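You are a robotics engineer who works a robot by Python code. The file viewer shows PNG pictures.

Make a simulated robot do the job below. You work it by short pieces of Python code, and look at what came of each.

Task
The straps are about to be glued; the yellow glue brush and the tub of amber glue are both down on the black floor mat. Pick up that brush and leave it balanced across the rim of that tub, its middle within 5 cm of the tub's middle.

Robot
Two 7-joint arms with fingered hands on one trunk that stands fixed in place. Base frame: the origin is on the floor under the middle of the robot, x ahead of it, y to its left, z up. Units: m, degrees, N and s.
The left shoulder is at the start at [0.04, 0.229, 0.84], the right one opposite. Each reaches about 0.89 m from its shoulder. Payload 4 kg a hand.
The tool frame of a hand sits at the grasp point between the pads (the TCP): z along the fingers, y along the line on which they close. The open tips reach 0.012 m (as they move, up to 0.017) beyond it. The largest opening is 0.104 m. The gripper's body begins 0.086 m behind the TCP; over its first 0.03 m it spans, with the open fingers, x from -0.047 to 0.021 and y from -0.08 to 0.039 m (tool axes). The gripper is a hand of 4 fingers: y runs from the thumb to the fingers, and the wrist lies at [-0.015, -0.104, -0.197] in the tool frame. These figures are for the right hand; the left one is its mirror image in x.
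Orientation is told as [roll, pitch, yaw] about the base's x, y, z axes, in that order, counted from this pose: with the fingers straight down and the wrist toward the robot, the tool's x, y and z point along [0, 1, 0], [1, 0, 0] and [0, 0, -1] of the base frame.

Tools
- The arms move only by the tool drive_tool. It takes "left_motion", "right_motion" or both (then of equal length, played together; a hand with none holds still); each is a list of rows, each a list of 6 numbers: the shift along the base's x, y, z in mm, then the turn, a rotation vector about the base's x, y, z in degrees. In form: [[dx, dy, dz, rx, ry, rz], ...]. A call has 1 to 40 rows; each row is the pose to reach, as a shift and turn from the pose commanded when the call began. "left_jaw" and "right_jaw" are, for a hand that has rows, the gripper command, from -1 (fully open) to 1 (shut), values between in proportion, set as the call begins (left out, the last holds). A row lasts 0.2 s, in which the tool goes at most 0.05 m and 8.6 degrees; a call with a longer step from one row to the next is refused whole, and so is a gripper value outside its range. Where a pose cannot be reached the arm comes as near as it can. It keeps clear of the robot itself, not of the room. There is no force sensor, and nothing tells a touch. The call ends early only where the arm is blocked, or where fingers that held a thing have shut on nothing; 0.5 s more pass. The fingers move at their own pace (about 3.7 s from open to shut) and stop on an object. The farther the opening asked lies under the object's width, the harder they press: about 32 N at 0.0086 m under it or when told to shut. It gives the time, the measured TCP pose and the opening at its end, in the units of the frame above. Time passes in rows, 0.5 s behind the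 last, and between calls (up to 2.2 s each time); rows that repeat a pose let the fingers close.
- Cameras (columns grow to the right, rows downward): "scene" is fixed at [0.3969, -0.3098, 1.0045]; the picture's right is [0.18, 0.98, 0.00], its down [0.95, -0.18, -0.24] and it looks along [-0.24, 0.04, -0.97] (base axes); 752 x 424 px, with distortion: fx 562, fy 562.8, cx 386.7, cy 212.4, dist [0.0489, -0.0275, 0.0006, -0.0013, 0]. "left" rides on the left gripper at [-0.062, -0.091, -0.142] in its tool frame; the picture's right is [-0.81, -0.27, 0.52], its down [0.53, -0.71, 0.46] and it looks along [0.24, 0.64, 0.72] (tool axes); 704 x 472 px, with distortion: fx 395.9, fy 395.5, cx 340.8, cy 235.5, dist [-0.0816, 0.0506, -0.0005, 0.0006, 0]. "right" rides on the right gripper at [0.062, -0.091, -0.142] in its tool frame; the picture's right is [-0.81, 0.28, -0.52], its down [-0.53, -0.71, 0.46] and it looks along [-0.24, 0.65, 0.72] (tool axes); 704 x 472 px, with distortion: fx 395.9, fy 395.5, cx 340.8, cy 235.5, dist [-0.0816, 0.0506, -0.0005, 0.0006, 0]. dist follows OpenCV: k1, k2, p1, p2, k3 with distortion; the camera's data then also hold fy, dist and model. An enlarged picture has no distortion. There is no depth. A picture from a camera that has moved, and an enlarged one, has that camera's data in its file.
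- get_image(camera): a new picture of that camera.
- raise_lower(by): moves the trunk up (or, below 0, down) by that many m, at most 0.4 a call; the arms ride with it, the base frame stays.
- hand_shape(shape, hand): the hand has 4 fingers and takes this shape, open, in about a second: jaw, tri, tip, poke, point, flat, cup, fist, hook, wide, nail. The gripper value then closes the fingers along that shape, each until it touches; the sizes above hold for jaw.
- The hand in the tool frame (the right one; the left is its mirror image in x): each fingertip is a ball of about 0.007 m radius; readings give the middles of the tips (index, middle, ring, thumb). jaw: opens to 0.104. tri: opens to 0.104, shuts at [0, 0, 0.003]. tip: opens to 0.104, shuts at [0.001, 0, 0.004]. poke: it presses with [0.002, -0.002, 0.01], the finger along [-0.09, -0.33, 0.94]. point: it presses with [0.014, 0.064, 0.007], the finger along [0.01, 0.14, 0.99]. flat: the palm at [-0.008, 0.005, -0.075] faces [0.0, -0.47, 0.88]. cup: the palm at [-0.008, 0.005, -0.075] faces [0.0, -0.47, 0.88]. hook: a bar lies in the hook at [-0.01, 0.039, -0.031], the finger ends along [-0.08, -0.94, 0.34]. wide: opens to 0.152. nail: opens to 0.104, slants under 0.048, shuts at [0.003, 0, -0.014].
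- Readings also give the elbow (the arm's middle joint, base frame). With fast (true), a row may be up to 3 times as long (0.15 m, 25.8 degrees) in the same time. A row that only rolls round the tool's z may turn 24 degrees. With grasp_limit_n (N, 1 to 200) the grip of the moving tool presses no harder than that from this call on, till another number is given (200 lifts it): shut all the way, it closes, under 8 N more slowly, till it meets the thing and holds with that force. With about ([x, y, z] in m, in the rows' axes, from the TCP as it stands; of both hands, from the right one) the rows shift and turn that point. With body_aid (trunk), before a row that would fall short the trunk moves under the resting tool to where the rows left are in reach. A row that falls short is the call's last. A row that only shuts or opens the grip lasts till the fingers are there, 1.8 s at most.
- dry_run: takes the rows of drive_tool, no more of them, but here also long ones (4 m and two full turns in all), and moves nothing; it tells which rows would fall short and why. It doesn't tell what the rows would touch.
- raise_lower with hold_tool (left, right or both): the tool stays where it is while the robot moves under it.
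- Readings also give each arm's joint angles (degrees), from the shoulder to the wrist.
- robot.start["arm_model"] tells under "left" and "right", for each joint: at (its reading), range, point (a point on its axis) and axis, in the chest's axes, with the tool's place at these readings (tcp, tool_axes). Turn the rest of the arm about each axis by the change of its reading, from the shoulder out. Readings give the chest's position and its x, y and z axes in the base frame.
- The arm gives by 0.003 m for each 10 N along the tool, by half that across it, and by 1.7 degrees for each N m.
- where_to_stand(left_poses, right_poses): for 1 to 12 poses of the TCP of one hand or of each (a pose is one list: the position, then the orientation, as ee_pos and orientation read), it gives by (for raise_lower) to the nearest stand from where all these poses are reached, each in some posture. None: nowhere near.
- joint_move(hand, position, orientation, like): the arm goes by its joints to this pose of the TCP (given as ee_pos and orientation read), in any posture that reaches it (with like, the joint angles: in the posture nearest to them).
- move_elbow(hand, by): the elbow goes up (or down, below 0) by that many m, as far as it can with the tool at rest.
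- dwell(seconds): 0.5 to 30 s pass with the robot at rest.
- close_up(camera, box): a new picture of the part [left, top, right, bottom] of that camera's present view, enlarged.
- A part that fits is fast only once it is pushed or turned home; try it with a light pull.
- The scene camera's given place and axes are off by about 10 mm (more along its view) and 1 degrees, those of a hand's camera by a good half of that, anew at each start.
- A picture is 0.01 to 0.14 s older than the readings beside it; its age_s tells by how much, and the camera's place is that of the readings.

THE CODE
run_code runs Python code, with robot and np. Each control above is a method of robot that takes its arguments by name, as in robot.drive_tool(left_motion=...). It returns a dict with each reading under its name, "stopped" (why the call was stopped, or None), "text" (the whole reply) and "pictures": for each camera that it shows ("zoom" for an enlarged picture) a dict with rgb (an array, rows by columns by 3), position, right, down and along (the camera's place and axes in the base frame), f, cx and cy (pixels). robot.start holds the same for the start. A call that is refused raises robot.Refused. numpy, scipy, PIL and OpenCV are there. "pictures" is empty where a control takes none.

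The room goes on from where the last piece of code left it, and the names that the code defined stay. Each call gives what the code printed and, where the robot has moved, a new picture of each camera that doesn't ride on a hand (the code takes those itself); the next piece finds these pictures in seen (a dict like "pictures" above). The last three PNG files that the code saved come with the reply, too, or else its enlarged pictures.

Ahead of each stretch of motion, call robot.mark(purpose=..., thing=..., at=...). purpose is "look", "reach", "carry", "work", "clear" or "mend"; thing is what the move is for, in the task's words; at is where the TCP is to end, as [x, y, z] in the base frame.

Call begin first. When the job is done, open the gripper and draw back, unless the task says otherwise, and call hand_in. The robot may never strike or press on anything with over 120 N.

Request:
begin()

```text
The code runs in /workdir/runs/start0.
time: 0.0
left_ee_pos: [0.4507, -0.0204, 0.2825]
left_orientation: [0.0, 0.1, 0.0]
left_width: 0.1035
left_shape: jaw
left_fingertips: [[-0.0063, 0.0583, 0.0027], [0.0111, 0.0579, 0.0035], [0.0277, 0.0599, 0.0006], [0.0006, -0.0589, 0.0017]]
left_joint angles: [20.6, 8.7, -62.3, 84.9, -11.4, -70.1, 65.9]
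left_elbow: [0.1738, 0.2534, 0.5197]
right_ee_pos: [0.2666, -0.3635, 0.2495]
right_orientation: [-0.1, 0.1, 0.1]
right_width: 0.1037
right_shape: jaw
right_fingertips: [[0.0057, 0.0586, 0.0031], [-0.0112, 0.059, 0.0036], [-0.028, 0.0593, -0.0007], [0.0, -0.0592, 0.0017]]
right_joint angles: [-38.2, 29.4, 2.8, 106.9, 19.7, -31.3, 11.1]
right_elbow: [-0.1225, -0.4014, 0.5839]
trunk travel left (down, up): [-0.046, 0.461]
chest position: [0.002, 0.0058, 0.8412]
chest axes: [[1.0, 0.0002, -0.0028], [-0.0003, 1.0, -0.007], [0.0028, 0.007, 1.0]]
at 0 s; pictures: scene
```

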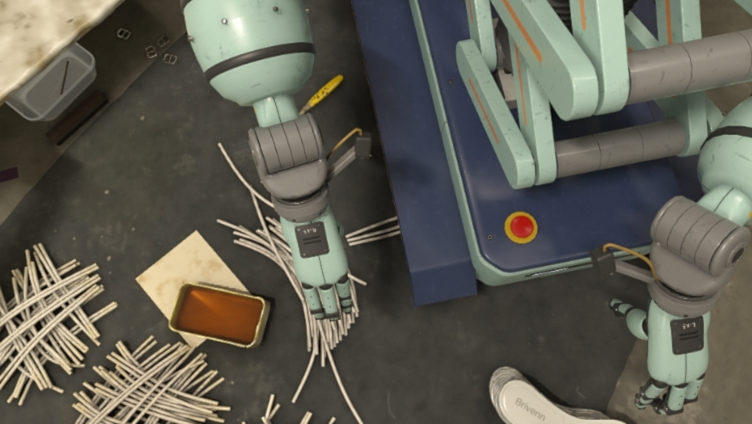

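```python
from PIL import Image
import json
def save(p,name):
    Image.fromarray(np.asarray(p['rgb']).astype(np.uint8)).save(name)
print(robot.start.keys())
print(robot.start['arm_model'])
P={}
for c in ['scene','right','left']:
    r=robot.get_image(camera=c)
    p=r['pictures'][c]; P[c]=p
    print(c,{k:v for k,v in p.items() if k!='rgb'})
    im=Image.fromarray(p['rgb']); im.resize((im.width*2,im.height*2),Image.LANCZOS).save(c+'0.png')
```

```text
dict_keys(['stopped', 'text', 'time', 'left_ee_pos', 'left_orientation', 'left_width', 'left_shape', 'left_fingertips', 'left_joint angles', 'left_elbow', 'right_ee_pos', 'right_orientation', 'right_width', 'right_shape', 'right_fingertips', 'right_joint angles', 'right_elbow', 'trunk travel left (down, up)', 'chest position', 'chest axes', 'pictures', 'arm_model'])
{'left': {'at': [20.62, 8.73, -62.28, 84.88, -11.35, -70.13, 65.86], 'range': [[-66.0, 170.0], [-23.0, 147.0], [-147.0, 147.0], [2.0, 144.0], [-164.0, 164.0], [-115.0, 115.0], [-172.0, 172.0]], 'point': [[0.0376, 0.152, 0.0], [0.0376, 0.223, 0.0005], [0.0739, 0.2394, -0.0949], [0.1731, 0.2509, -0.3165], [0.2341, 0.1715, -0.3495], [0.344, -0.0124, -0.3601], [0.3772, -0.0119, -0.4039]], 'axis': [[0.0, -1.0, -0.007], [0.9349, -0.0025, 0.3548], [-0.3507, -0.1583, 0.923], [-0.8025, -0.4572, -0.3833], [-0.512, 0.8575, 0.0493], [-0.7266, -0.4018, -0.5574], [-0.6049, -0.0107, 0.7962]], 'slides': [False, False, False, False, False, False, False], 'tcp': [0.4492, -0.0248, -0.5571], 'tool_axes': [[-0.0003, 0.9999, 0.0132], [1.0, 0.0002, 0.0039], [0.0038, 0.0132, -0.9999]]}, 'right': {'at': [-38.18, 29.42, 2.76, 106.88, 19.73, -31.26, 11.12], 'range': [[-66.0, 170.0], [-23.0, 147.0], [-147.0, 147.0], [2.0, 144.0], [-164.0, 164.0], [-115.0, 115.0], [-172.0, 172.0]], 'point':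 [[0.0376, -0.1638, -0.0022], [0.0376, -0.2348, -0.0027], [-0.0178, -0.2851, -0.074], [-0.1228, -0.4035, -0.2585], [-0.0382, -0.4074, -0.3213], [0.1598, -0.3848, -0.4008], [0.1931, -0.3843, -0.4446]], 'axis': [[0.0, -1.0, -0.007], [-0.7879, -0.0043, 0.6158], [-0.5364, -0.4863, -0.6897], [0.2641, -0.873, 0.4101], [0.9228, 0.1051, -0.3707], [0.1539, -0.9825, 0.1047], [0.6056, 0.01, -0.7957]], 'slides': [False, False, False, False, False, False, False], 'tcp': [0.2651, -0.3674, -0.5974], 'tool_axes': [[-0.0004, 0.9999, 0.0123], [1.0, 0.0004, 0.0047], [0.0047, 0.0123, -0.9999]]}}
scene {'position': array([ 0.3969, -0.3098,  1.0045]), 'right': array([0.1847, 0.9828, 0.    ]), 'down': array([ 0.9533, -0.1792, -0.243 ]), 'along': array([-0.2388,  0.0449, -0.97  ]), 'f': 562.0, 'cx': 386.7, 'cy': 212.4, 'fy': 562.8, 'dist': array([ 0.0489, -0.0275,  0.0006, -0.0013,  0.    ]), 'model': 'radial', 'age_s': 0.086}
right {'position': array([ 0.1762, -0.3007,  0.3913]), 'right': array([ 0.2761, -0.8092,  0.5186]), 'down': array([-0.7126, -0.5344, -0.4544]), 'along': array([ 0.6449, -0.2441, -0.7242]), 'f': 395.9, 'cx': 340.8, 'cy': 235.5, 'fy': 395.5, 'dist': array([-0.0816,  0.0506, -0.0005,  0.0006,  0.    ]), 'model': 'radial', 'age_s': 0.109}
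left {'position': array([ 0.3591, -0.0845,  0.4248]), 'right': array([-0.2765, -0.8108, -0.516 ]), 'down': array([-0.7154,  0.5322, -0.4528]), 'along': array([ 0.6418,  0.2439, -0.7271]), 'f': 395.9, 'cx': 340.8, 'cy': 235.5, 'fy': 395.5, 'dist': array([-0.0816,  0.0506, -0.0005,  0.0006,  0.    ]), 'model': 'radial', 'age_s': 0.103}
at 0 s; pictures: scene0.png, right0.png, left0.png
```

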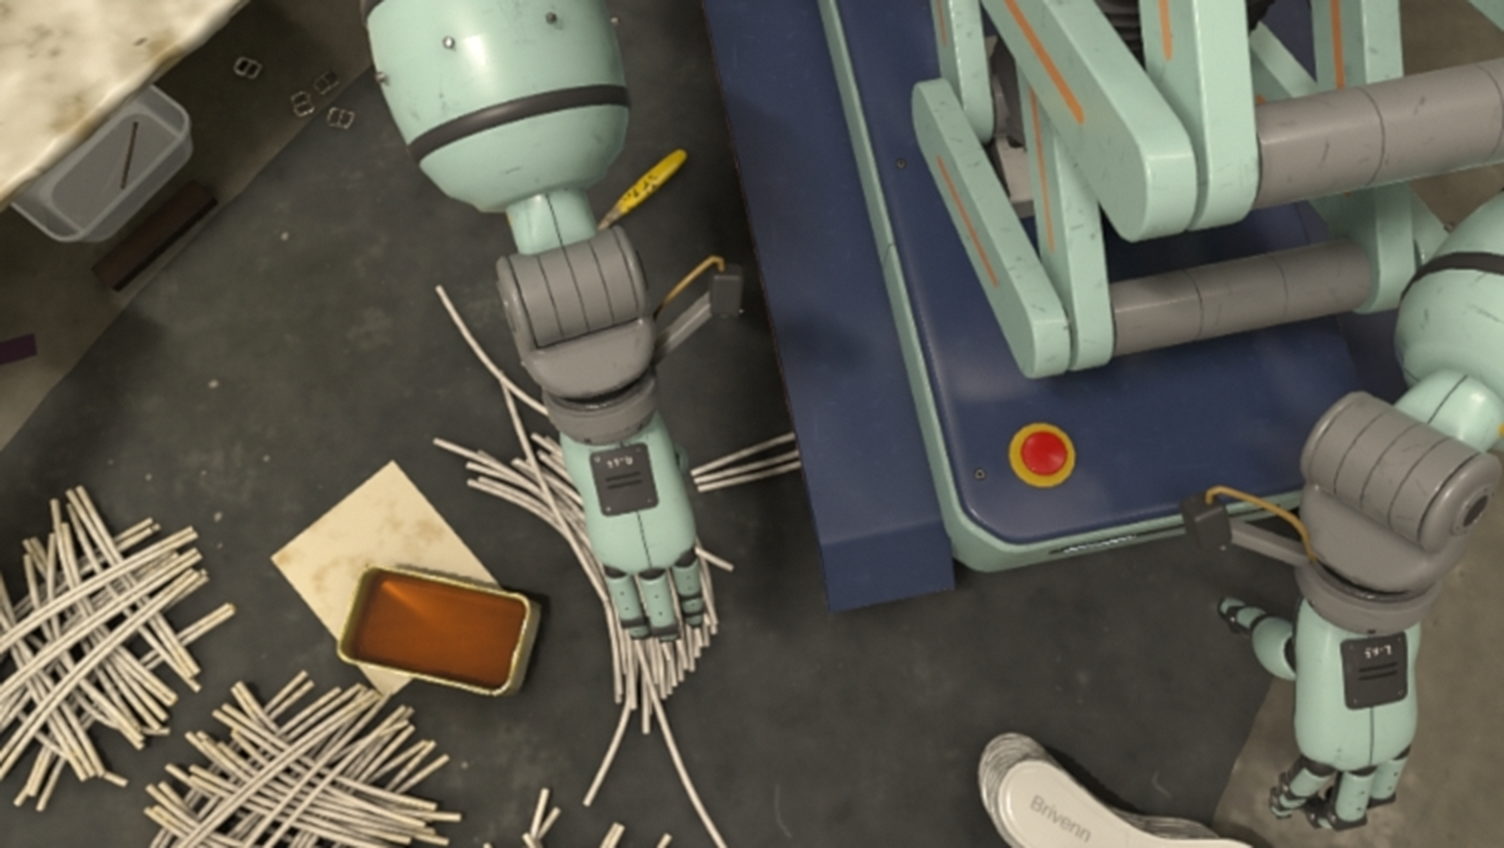

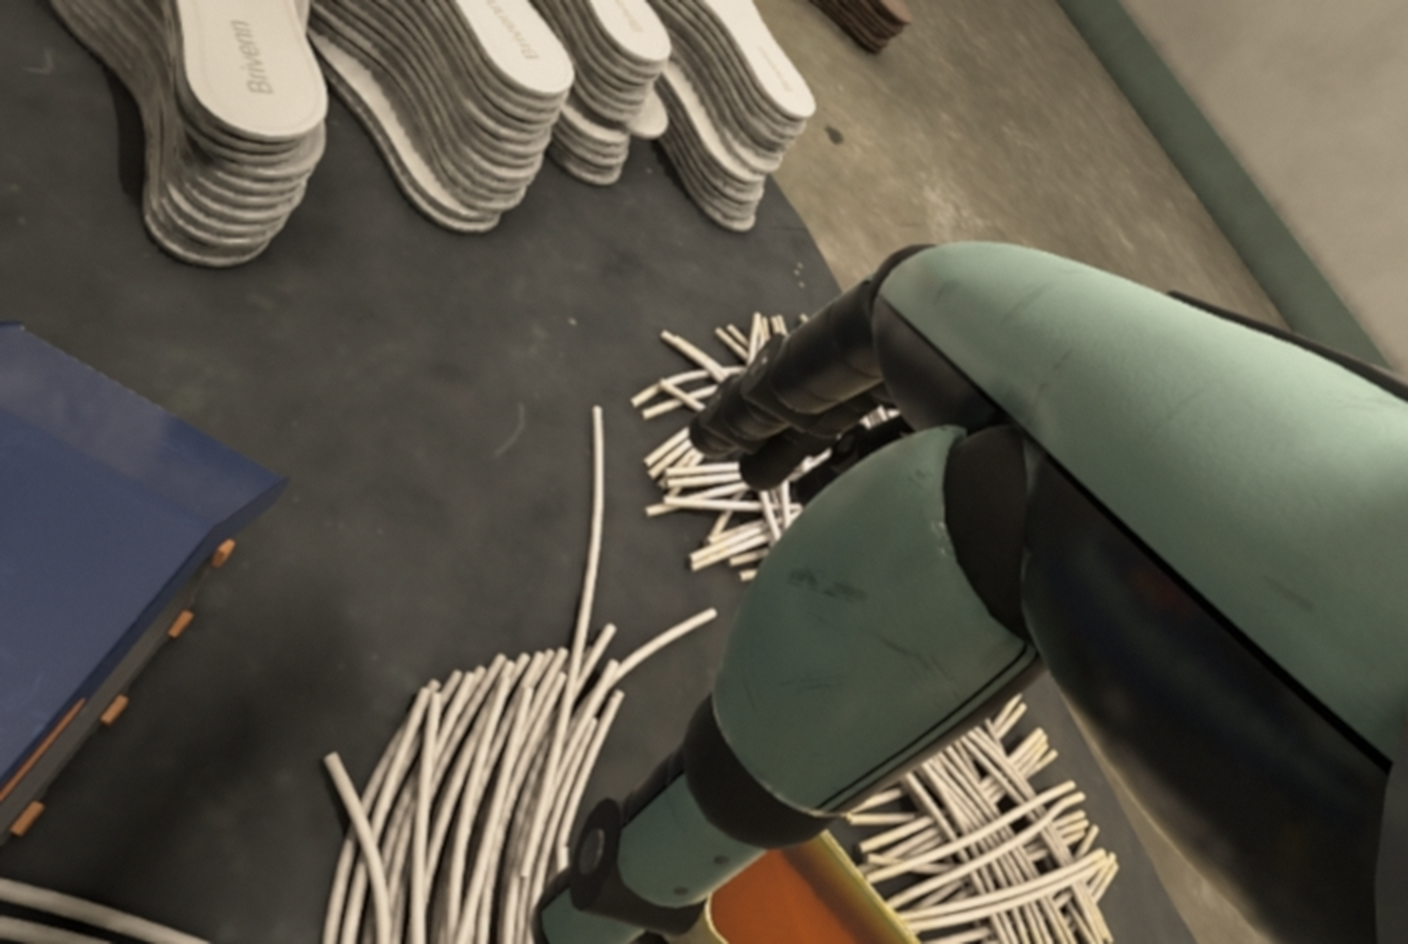

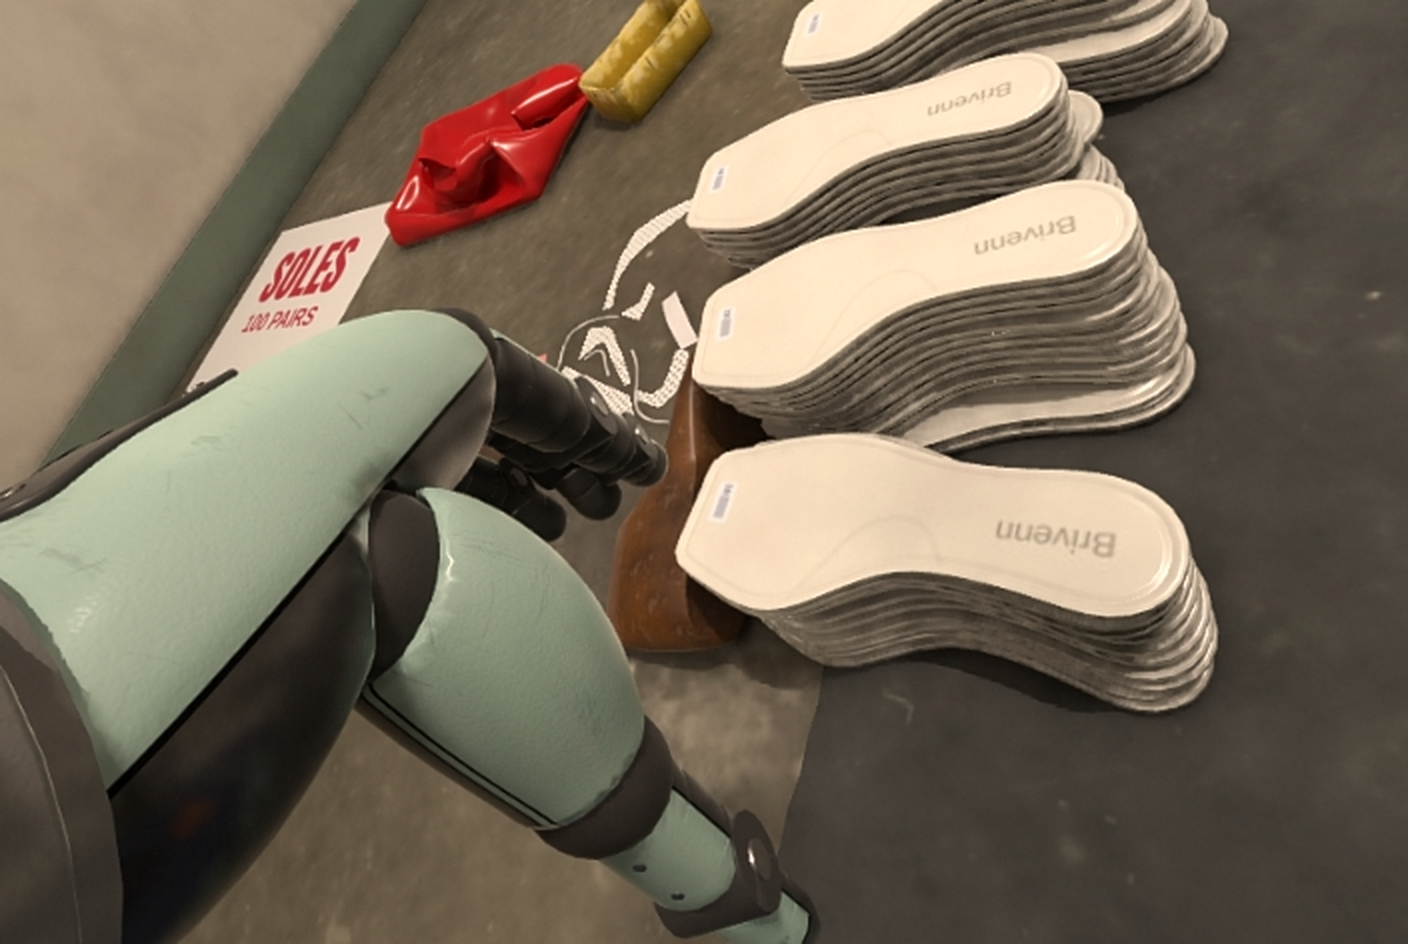

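```python
import cv2
def ray(p,u,v):
    if 'dist' in p and p.get('dist') is not None:
        K=np.array([[p['f'],0,p['cx']],[0,p.get('fy',p['f']),p['cy']],[0,0,1]])
        x,y=cv2.undistortPoints(np.array([[[u,v]]],float),K,np.array(p['dist']))[0,0]
    else:
        x,y=(u-p['cx'])/p['f'],(v-p['cy'])/p.get('fy',p['f'])
    d=np.array(p['right'])*x+np.array(p['down'])*y+np.array(p['along'])
    return np.array(p['position']),d/np.linalg.norm(d)
def hit(p,u,v,z):
    o,d=ray(p,u,v); return o+d*(z-o[2])/d[2]
def proj(p,X):
    X=np.atleast_2d(np.array(X,float))-p['position']
    C=np.stack([X@p['right'],X@p['down'],X@p['along']],1)
    K=np.array([[p['f'],0,p['cx']],[0,p.get('fy',p['f']),p['cy']],[0,0,1]])
    dist=np.array(p['dist']) if p.get('dist') is not None else np.zeros(5)
    return cv2.projectPoints(C,np.zeros(3),np.zeros(3),K,dist)[0][:,0]
np.set_printoptions(precision=4,suppress=True)
s=P['scene']
for n,uv,z in [('handle end',(342,76),0.01),('ferrule',(301,112),0.01),('tub c',(219,315),0.05),('base corner',(415,305),0.05),('base edge',(375,100),0.1)]:
    print(n,hit(s,*uv,z))
Z={}
for n,box in [('brush',[255,50,385,150]),('tub',[150,255,290,365])]:
    r=robot.close_up(camera='scene',box=box); Z[n]=r['pictures']['zoom']; save(Z[n],n+'_z.png')
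    print({k:v for k,v in Z[n].items() if k!='rgb'},Z[n]['rgb'].shape)
```

```text
handle end [-0.1311 -0.2985  0.01  ]
ferrule [-0.0715 -0.3877  0.01  ]
tub c [ 0.2831 -0.5722  0.05  ]
base corner [ 0.328  -0.2484  0.05  ]
base edge [-0.0278 -0.2507  0.1   ]
{'position': array([ 0.3969, -0.3098,  1.0045]), 'right': array([0.1847, 0.9828, 0.    ]), 'down': array([ 0.9533, -0.1792, -0.243 ]), 'along': array([-0.2388,  0.0449, -0.97  ]), 'f': 2375.3, 'cx': 656.5, 'cy': 683.1, 'age_s': 0.086} (421, 752, 3)
{'position': array([ 0.3969, -0.3098,  1.0045]), 'right': array([0.1847, 0.9828, 0.    ]), 'down': array([ 0.9533, -0.1792, -0.243 ]), 'along': array([-0.2388,  0.0449, -0.97  ]), 'f': 2160.2, 'cx': 1011.1, 'cy': -161.8, 'age_s': 0.086} (421, 752, 3)
at 0 s; pictures: brush_z.png, tub_z.png
```

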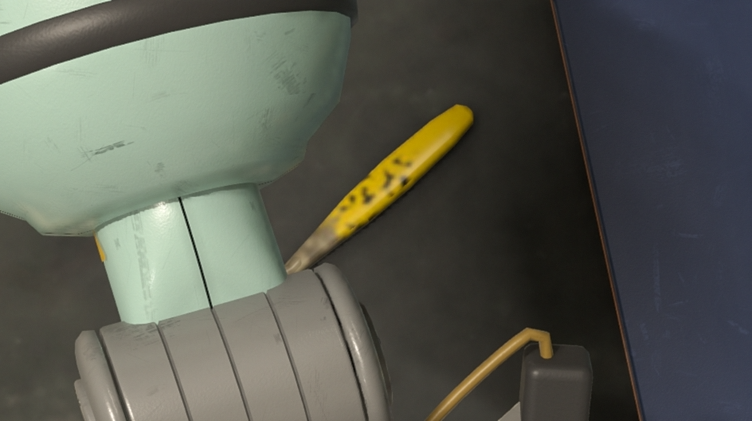

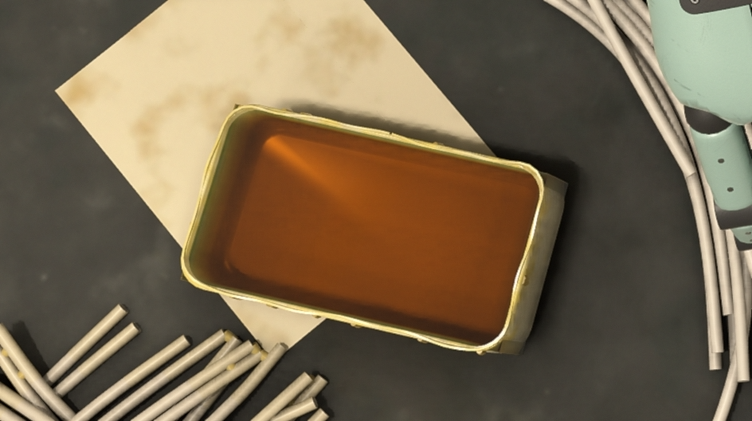

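```python
t=Z['tub']
for z in [0.05,0.07,0.09]:
    c=[hit(t,*uv,z) for uv in [(232,101),(549,167),(499,354),(178,281)]]
    print(z,np.mean(c,0),[np.linalg.norm(c[i]-c[(i+1)%4]).round(4) for i in range(4)],np.degrees(np.arctan2(*(c[1]-c[0]+c[2]-c[3])[[1,0]])),c)
print('bottom',hit(t,568,183,0),hit(t,521,353,0))
b=Z['brush']
for uv in [(468,109),(335,229),(289,268)]: print(hit(b,*uv,0.01))
print(np.linalg.norm(hit(b,383,163,0.01)-hit(b,408,191,0.01)))
for poses in [[[-0.075,-0.385,0.012,0,0,-146]],[[-0.075,-0.385,0.012,0,0,34]],[[0.283,-0.57,0.08,0,0,-110]],[[0.283,-0.57,0.08,0,0,70]],[[-0.075,-0.385,0.0,0,0,-146],[0.283,-0.57,0.06,0,0,-110]]]:
    print(poses, robot.where_to_stand(right_poses=poses)['text'])
```

```text
0.05 [ 0.2805 -0.5749  0.05  ] [np.float64(0.1446), np.float64(0.0817), np.float64(0.1442), np.float64(0.0798)] 67.41626685465945 [array([ 0.216 , -0.6262,  0.05  ]), array([ 0.2706, -0.4924,  0.05  ]), array([ 0.3459, -0.5242,  0.05  ]), array([ 0.2896, -0.6569,  0.05  ])]
0.07 [ 0.283  -0.5694  0.07  ] [np.float64(0.1415), np.float64(0.08), np.float64(0.1412), np.float64(0.0781)] 67.41626685465945 [array([ 0.2198, -0.6196,  0.07  ]), array([ 0.2733, -0.4885,  0.07  ]), array([ 0.3469, -0.5197,  0.07  ]), array([ 0.2919, -0.6496,  0.07  ])]
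0.09 [ 0.2854 -0.5638  0.09  ] [np.float64(0.1385), np.float64(0.0783), np.float64(0.1381), np.float64(0.0764)] 67.41626685465945 [array([ 0.2236, -0.613 ,  0.09  ]), array([ 0.2759, -0.4847,  0.09  ]), array([ 0.348 , -0.5152,  0.09  ]), array([ 0.2941, -0.6424,  0.09  ])]
bottom [ 0.2729 -0.4943  0.    ] [ 0.3446 -0.5256  0.    ]
[-0.1312 -0.2986  0.01  ]
[-0.0834 -0.3678  0.01  ]
[-0.0684 -0.3911  0.01  ]
0.018216420536274605
[[-0.075, -0.385, 0.012, 0, 0, -146]] by: None
[[-0.075, -0.385, 0.012, 0, 0, 34]] by: None
[[0.283, -0.57, 0.08, 0, 0, -110]] by: None
[[0.283, -0.57, 0.08, 0, 0, 70]] by: None
[[-0.075, -0.385, 0.0, 0, 0, -146], [0.283, -0.57, 0.06, 0, 0, -110]] by: None
at 0 s; pictures: scene
```

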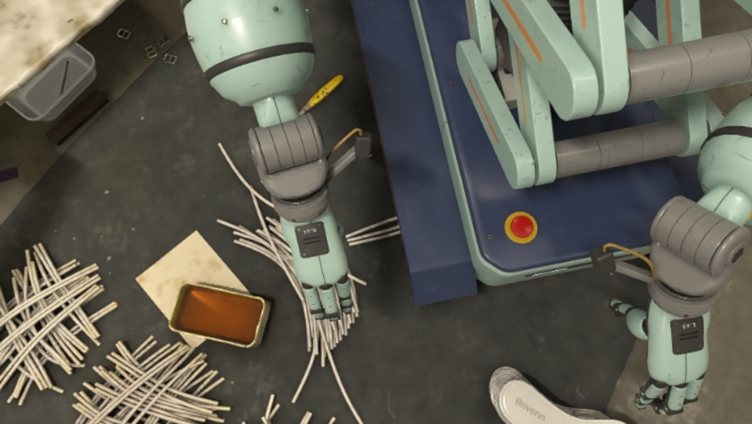

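```python
from scipy.spatial.transform import Rotation as Rot
from scipy.optimize import least_squares
AM=robot.start['arm_model']['right']
q0=np.array(AM['at']); rng=np.array(AM['range']); PT=np.array(AM['point']); AX=np.array(AM['axis']); AX/=np.linalg.norm(AX,axis=1)[:,None]
R0=np.array([[0,1,0],[1,0,0],[0,0,-1]],float).T
CH=np.array(robot.start['chest position']); CA=np.array(robot.start['chest axes']).T
def ori2R(o): return Rot.from_euler('xyz',o,degrees=True).as_matrix()@R0
def R2ori(R): return Rot.from_matrix(R@R0.T).as_euler('xyz',degrees=True)
def fk(q,dz=0):
    R=np.eye(3); t=np.zeros(3); pts=[]
    for i in range(7):
        pts.append(R@PT[i]+t)
        Ri=Rot.from_rotvec(AX[i]*np.radians(q[i]-q0[i])).as_matrix()
        t=t+R@(PT[i]-Ri@PT[i]); R=R@Ri
    c=CH+[0,0,dz]
    return CA@(R@np.array(AM['tcp'])+t)+c, CA@R@np.array(AM['tool_axes']).T, np.array(pts)@CA.T+c
print(fk(q0))
def ik(p,R,qi,dz=0,w=1e-5):
    def f(q):
        a,b,_=fk(q,dz)
        return np.r_[a-p,0.2*Rot.from_matrix(b@R.T).as_rotvec(),w*(q-qi)]
    r=least_squares(f,np.clip(qi,rng[:,0]+.1,rng[:,1]-.1),bounds=(rng[:,0],rng[:,1]))
    return r.x,np.linalg.norm(r.fun[:6])
for q4 in [2,10,20,30,40]:
    q=q0.copy(); q[3]=q4; pts=fk(q)[2]; print(q4,np.linalg.norm(pts[5]-pts[1]))
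for pose in [[-0.075,-0.385,0.012,0,0,-146],[-0.075,-0.385,0.012,0,0,34],[0.283,-0.57,0.08,0,0,-110],[0.283,-0.57,0.08,0,0,70],[0.283,-0.57,0.08,0,0,-20]]:
    for dz in [0,-0.046]:
        q,e=ik(np.array(pose[:3]),ori2R(pose[3:]),q0,dz)
        print(pose,dz,q.round(0),round(e,4))
cur=np.array(robot.start['right_ee_pos'])
for pose in [[-0.075,-0.385,0.012,0,0,-146],[-0.075,-0.385,0.012,0,0,34],[0.283,-0.57,0.08,0,0,-110],[0.283,-0.57,0.08,0,0,-20]]:
    print(pose,robot.dry_run(right_motion=[list((np.array(pose[:3])-cur)*1000)+[0,0,pose[5]]])['text'])
```

```text
(array([ 0.2655, -0.3657,  0.2456]), array([[-0.0007,  1.    ,  0.0019],
       [ 1.    ,  0.0006,  0.0053],
       [ 0.0053,  0.0019, -1.    ]]), array([[ 0.0396, -0.158 ,  0.84  ],
       [ 0.0397, -0.229 ,  0.84  ],
       [-0.0159, -0.2798,  0.7692],
       [-0.1214, -0.3995,  0.5859],
       [-0.037 , -0.4039,  0.5229],
       [ 0.1608, -0.3818,  0.4426],
       [ 0.194 , -0.3816,  0.3987]]))
2 0.6609794393202701
10 0.6628153714152462
20 0.6605784096184186
30 0.6533236930425278
40 0.6411066428954544
[-0.075, -0.385, 0.012, 0, 0, -146] 0 [-22.  -0.  24.  42. -31. -48. 148.] 0.0
[-0.075, -0.385, 0.012, 0, 0, -146] -0.046 [-28. -10.  37.  64. -33. -53. 132.] 0.0
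[-0.075, -0.385, 0.012, 0, 0, 34] 0 [-21.  20. -24.  11. -11.  50.   8.] 0.0262
[-0.075, -0.385, 0.012, 0, 0, 34] -0.046 [-31.  26. -27.  27.  -5.  49.   9.] 0.0
[0.283, -0.57, 0.08, 0, 0, -110] 0 [ 20.  22. -10.  11. -16. -42. 123.] 0.0027
[0.283, -0.57, 0.08, 0, 0, -110] -0.046 [  3.  18.  14.  48. -23. -61. 106.] 0.0
[0.283, -0.57, 0.08, 0, 0, 70] 0 [ 19.  39. -68.  11. -27.  52.  31.] 0.0635
[0.283, -0.57, 0.08, 0, 0, 70] -0.046 [ 20.  42. -60.  11. -37.  60.  34.] 0.038
[0.283, -0.57, 0.08, 0, 0, -20] 0 [  7.  34. -35.  16.   5.  18.  58.] 0.0001
[0.283, -0.57, 0.08, 0, 0, -20] -0.046 [-13.  29.  10.  50.  74. -16. -43.] 0.0
[-0.075, -0.385, 0.012, 0, 0, -146] every row is in reach
right fingertips at the last pose, as now bent (base frame): [[-0.12, -0.423, 0.007], [-0.13, -0.41, 0.006], [-0.14, -0.396, 0.01], [-0.026, -0.353, 0.008]]
[-0.075, -0.385, 0.012, 0, 0, 34] right hand would fall short: row 1 (row 1: the arm is stretched; short by 0.048 m and 4.0 degrees; no clear posture reaches the last pose from here; with body_aid the robot looks for a place from which the rows are in reach)
right fingertips at the last pose, as now bent (base frame): [[-0.031, -0.348, 0.007], [-0.02, -0.362, 0.006], [-0.011, -0.376, 0.01], [-0.124, -0.419, 0.008]]
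[0.283, -0.57, 0.08, 0, 0, -110] right hand would fall short: row 1 (row 1: the arm is stretched; short by 0.004 m and 1.0 degrees; no clear posture reaches the last pose from here; with body_aid the robot looks for a place from which the rows are in reach)
right fingertips at the last pose, as now bent (base frame): [[0.268, -0.627, 0.075], [0.252, -0.623, 0.074], [0.236, -0.617, 0.078], [0.303, -0.515, 0.076]]
[0.283, -0.57, 0.08, 0, 0, -20] every row is in reach
right fingertips at the last pose, as now bent (base frame): [[0.339, -0.585, 0.075], [0.334, -0.601, 0.074], [0.329, -0.617, 0.078], [0.227, -0.551, 0.076]]
at 0 s; pictures: scene
```

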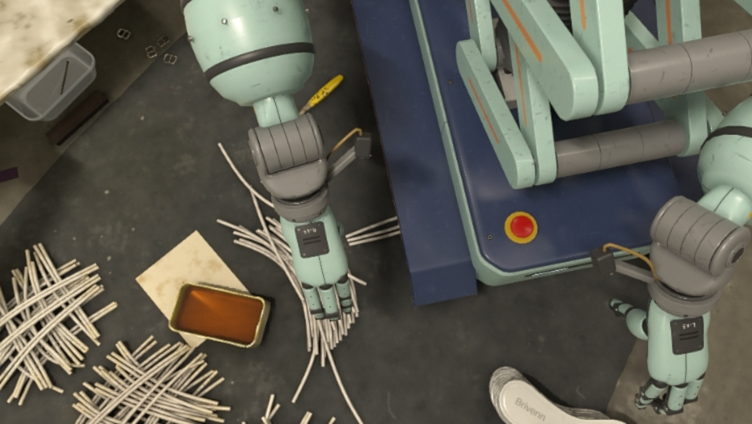

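```python
robot.mark(purpose='reach',thing='yellow glue brush',at=[-0.06,-0.39,0.15])
r=robot.raise_lower(by=-0.04); print(r['text'])
cmd_p=np.array(r['right_ee_pos']); cmd_R=ori2R(r['right_orientation'])
def ease(t): return 0.5-0.5*np.cos(np.pi*t)
def mkrows(p,ori,n,ctrl=None):
    p=np.array(p,float); rv=Rot.from_matrix(ori2R(ori)@cmd_R.T).as_rotvec(degrees=True)
    C=[cmd_p]+[np.array(c,float) for c in (ctrl or [])]+[p]
    rows=[]
    for i in range(1,n+1):
        s=ease(i/n); Q=C
        while len(Q)>1: Q=[(1-s)*a+s*b for a,b in zip(Q[:-1],Q[1:])]
        rows.append([float(x) for x in np.r_[(Q[0]-cmd_p)*1000,rv*s]])
    return rows
def go(rows,**kw):
    global cmd_p,cmd_R,last
    last=robot.drive_tool(right_motion=rows,**kw)
    cmd_p=cmd_p+np.array(rows[-1][:3])/1000; cmd_R=Rot.from_rotvec(rows[-1][3:],degrees=True).as_matrix()@cmd_R
    print('stopped',last['stopped']); print('\n'.join(l for l in last['text'].split('\n') if not l.startswith('left'))); print('cmd',cmd_p,R2ori(cmd_R))
    return last
def steps(rows):
    a=np.diff(np.vstack([np.zeros(6),rows]),axis=0); return np.linalg.norm(a[:,:3],axis=1).max(),np.linalg.norm(a[:,3:],axis=1).max()
rows=mkrows([-0.06,-0.39,0.15],[0,0,-145.5],28,ctrl=[[0.10,-0.45,0.21]])
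print(steps(rows)); print(robot.dry_run(right_motion=rows)['text'])
print(robot.dry_run(right_motion=rows+[list(np.array(rows[-1])+[-15,5,-140,0,0,0])])['text'])
```

```text
time: 1.1
left_ee_pos: [0.4494, -0.0208, 0.244]
left_orientation: [-0.1, 0.2, 0.0]
left_width: 0.1035
left_shape: jaw
left_fingertips: [[-0.0063, 0.0583, 0.0027], [0.0111, 0.0579, 0.0035], [0.0277, 0.0599, 0.0006], [0.0006, -0.0589, 0.0017]]
left_joint angles: [20.6, 8.9, -62.2, 85.2, -11.2, -70.3, 65.8]
left_elbow: [0.1744, 0.2567, 0.4854]
right_ee_pos: [0.2659, -0.364, 0.2102]
right_orientation: [-0.2, 0.1, 0.1]
right_width: 0.1037
right_shape: jaw
right_fingertips: [[0.0057, 0.0586, 0.0031], [-0.0112, 0.059, 0.0036], [-0.028, 0.0593, -0.0007], [0.0, -0.0592, 0.0017]]
right_joint angles: [-38.3, 29.4, 2.7, 107.1, 19.4, -31.4, 11.5]
right_elbow: [-0.1218, -0.4014, 0.5457]
trunk travel left (down, up): [-0.006, 0.501]
chest position: [0.003, 0.0068, 0.8016]
chest axes: [[1.0, 0.0002, -0.0028], [-0.0002, 1.0, -0.007], [0.0028, 0.007, 1.0]]
(np.float64(18.636806302478835), np.float64(8.151027411740033))
every row is in reach
right fingertips at the last pose, as now bent (base frame): [[-0.104, -0.428, 0.146], [-0.115, -0.415, 0.145], [-0.124, -0.401, 0.149], [-0.011, -0.357, 0.147]]
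every row is in reach
right fingertips at the last pose, as now bent (base frame): [[-0.119, -0.423, 0.006], [-0.13, -0.41, 0.005], [-0.139, -0.396, 0.009], [-0.026, -0.352, 0.007]]
at 1 s; pictures: scene
```

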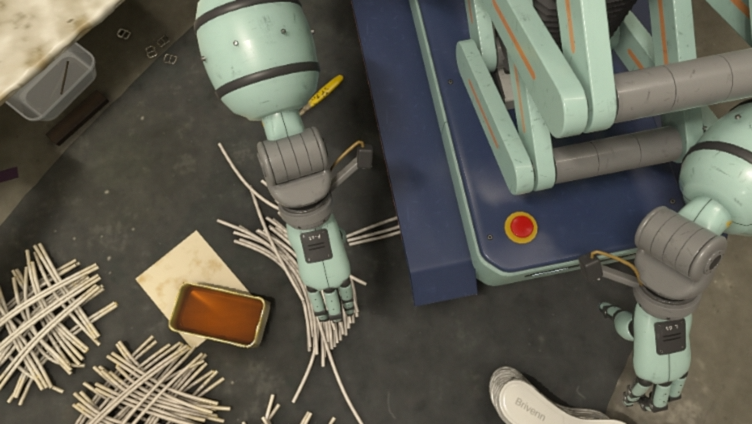

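```python
P['right1']=robot.get_image(camera='right')['pictures']['right']
P['scene1']=seen['scene']
go(rows)
def snap(cam,name,k=2):
    p=robot.get_image(camera=cam)['pictures'][cam]; P[name]=p
    im=Image.fromarray(p['rgb']); im.resize((im.width*k,im.height*k),Image.LANCZOS).save(name+'.png'); return p
def zoom(cam,box,name,k=2):
    p=robot.close_up(camera=cam,box=box)['pictures']['zoom']; Z[name]=p
    im=Image.fromarray(p['rgb']); im.resize((im.width*k,im.height*k),Image.LANCZOS).save(name+'_z.png'); return p
snap('right','right2'); zoom('scene',[210,40,370,180],'brush2')
```

```text
stopped None
time: 8.5
right_ee_pos: [-0.0594, -0.3903, 0.1485]
right_orientation: [0.0, -0.1, -145.7]
right_width: 0.1037
right_shape: jaw
right_fingertips: [[0.0057, 0.0586, 0.0031], [-0.0112, 0.059, 0.0036], [-0.028, 0.0593, -0.0007], [0.0, -0.0592, 0.0017]]
right_joint angles: [-51.2, 9.6, 6.7, 100.8, -8.4, -81.0, 149.5]
right_elbow: [-0.2044, -0.2905, 0.5663]
right joints allow a turn about the tool's z of: [70.0, -270.0]
trunk travel left (down, up): [-0.006, 0.501]
chest position: [0.0029, 0.0068, 0.802]
chest axes: [[1.0, 0.0, -0.0028], [0.0, 1.0, -0.007], [0.0028, 0.007, 1.0]]
cmd [-0.06 -0.39  0.15] [   0.     0.  -145.5]
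at 8 s; pictures: scene, right2.png, brush2_z.png
```

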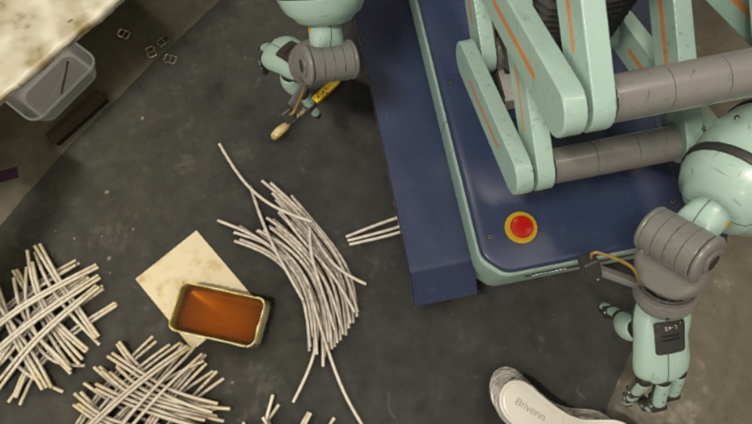

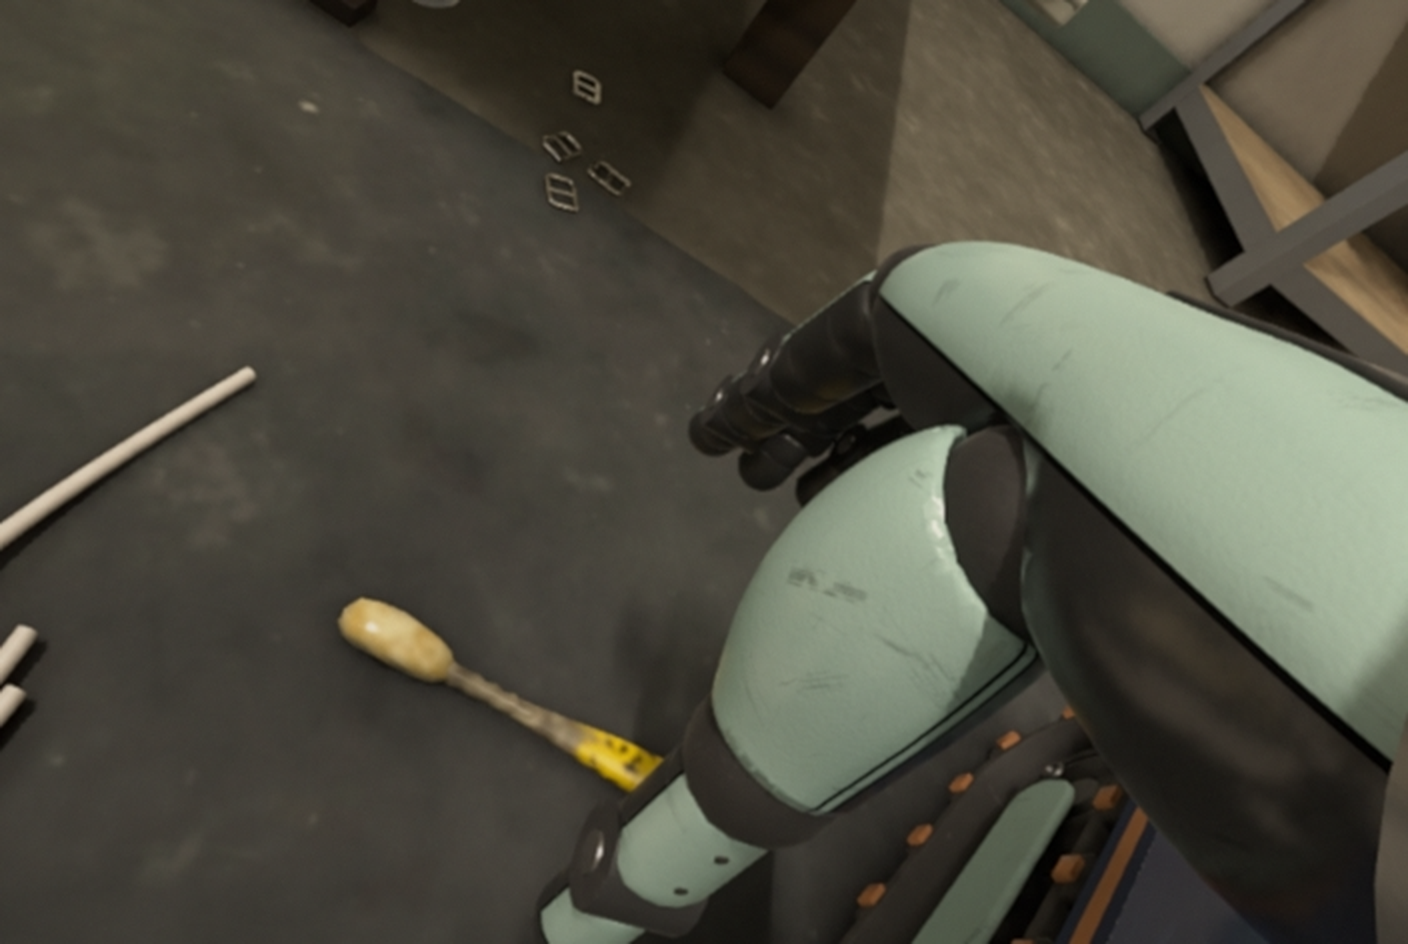

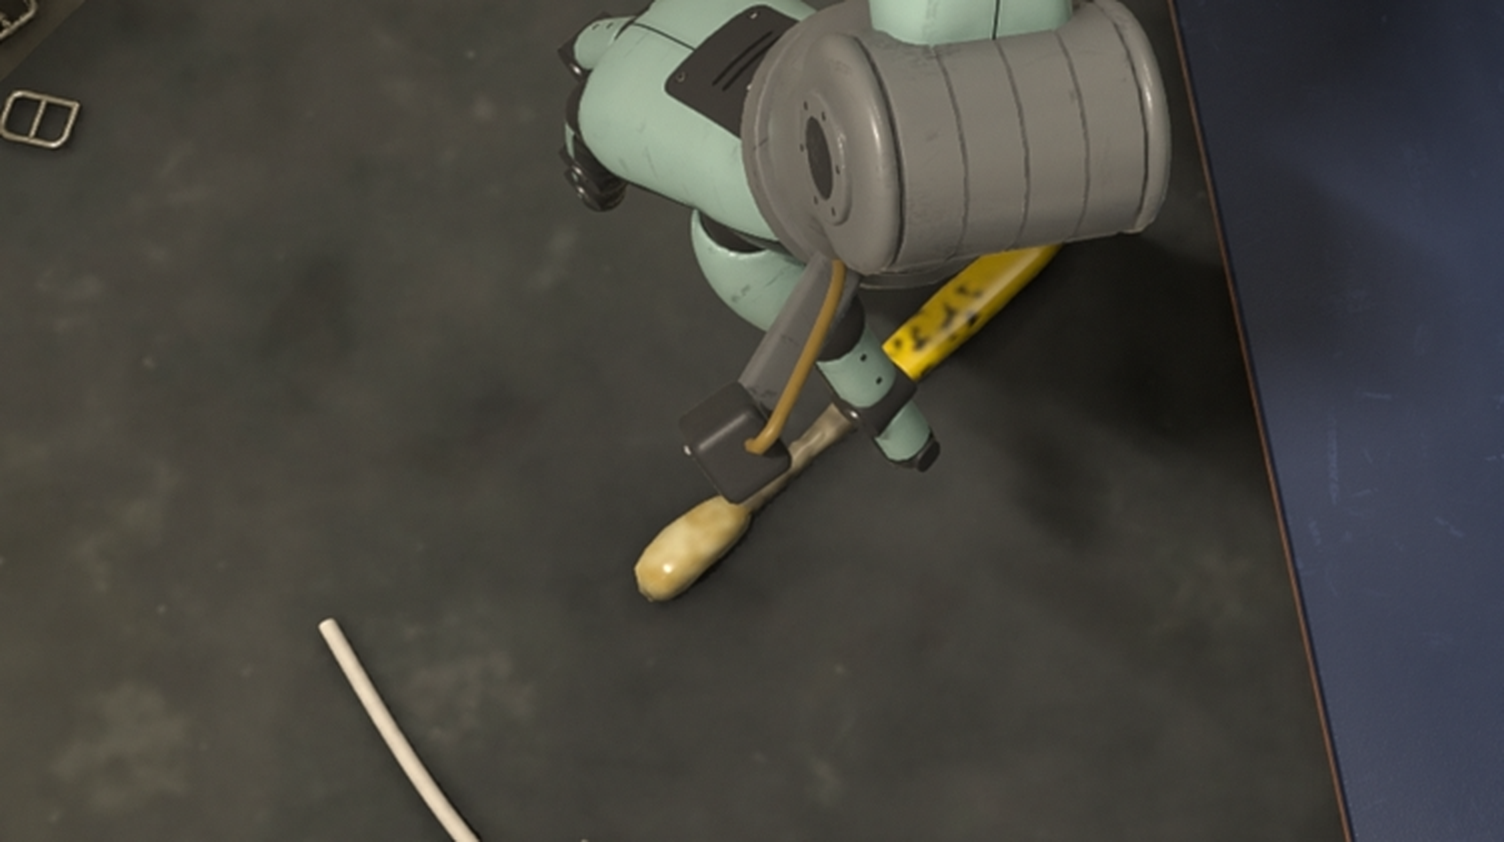

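```python
h=P['right2']; b2=Z['brush2']
def tri(*obs):
    A=np.zeros((3,3)); B=np.zeros(3); rs=[]
    for p,u,v in obs:
        o,d=ray(p,u,v); M=np.eye(3)-np.outer(d,d); A+=M; B+=M@o; rs.append((o,M))
    X=np.linalg.solve(A,B); return X,[round(float(np.linalg.norm(M@(X-o))),4) for o,M in rs]
print('head tip',hit(h,345/2,612/2,0.01),hit(b2,643/2,590/2,0.01),tri((h,345/2,612/2),(b2,643/2,590/2)))
print('head base',hit(h,450/2,672/2,0.01),hit(b2,742/2,505/2,0.01))
print('yellow start',hit(h,582/2,742/2,0.01),hit(b,335,229,0.01),tri((h,582/2,742/2),(b,335,229)))
print('strap end',hit(h,252/2,374/2,0.006),hit(b2,326/2,622/2,0.006),tri((h,252/2,374/2),(b2,326/2,622/2)))
print('buckle',hit(h,562/2,192/2,0.003),hit(b2,39/2,119/2,0.003),tri((h,562/2,192/2),(b2,39/2,119/2)))
print('fleck',hit(h,309/2,106/2,0.003),hit(s,285/2,236/2,0.003),tri((h,309/2,106/2),(s,285/2,236/2)))
Rm=ori2R(last['right_orientation']); tips=np.array(last['right_fingertips'])@Rm.T+last['right_ee_pos']
print(proj(h,tips)*2, proj(b2,tips)*2)
zoom('right',[155,280,350,410],'hb'); zoom('right',[320,170,440,260],'hf'); zoom('scene',[245,50,345,145],'brush3')
```

```text
head tip [-0.0375 -0.4535  0.01  ] [-0.0287 -0.4489  0.01  ] (array([-0.0423, -0.4557, -0.0148]), [0.0042, 0.0042])
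head base [-0.0607 -0.4178  0.01  ] [-0.0512 -0.4144  0.01  ]
yellow start [-0.0928 -0.3709  0.01  ] [-0.0834 -0.3678  0.01  ] (array([-0.0942, -0.3694, -0.0023]), [0.0044, 0.0044])
strap end [-0.0475 -0.5561  0.006 ] [-0.0382 -0.5483  0.006 ] (array([-0.0387, -0.5474,  0.0168]), [0.005, 0.005])
buckle [-0.2516 -0.6343  0.003 ] [-0.2305 -0.6211  0.003 ] (array([-0.215 , -0.6095,  0.0339]), [0.0041, 0.0041])
fleck [-0.1315 -0.6996  0.003 ] [-0.1166 -0.6845  0.003 ] (array([-0.1129, -0.6773,  0.0223]), [0.0056, 0.0056])
[[719.8795 433.0316]
 [767.5913 465.6739]
 [823.6232 489.5949]
 [591.0877 888.6044]] [[584.3973 146.6855]
 [628.806  108.0241]
 [669.6556  61.2122]
 [887.4066 407.8746]]
at 8 s; pictures: hb_z.png, hf_z.png, brush3_z.png
```

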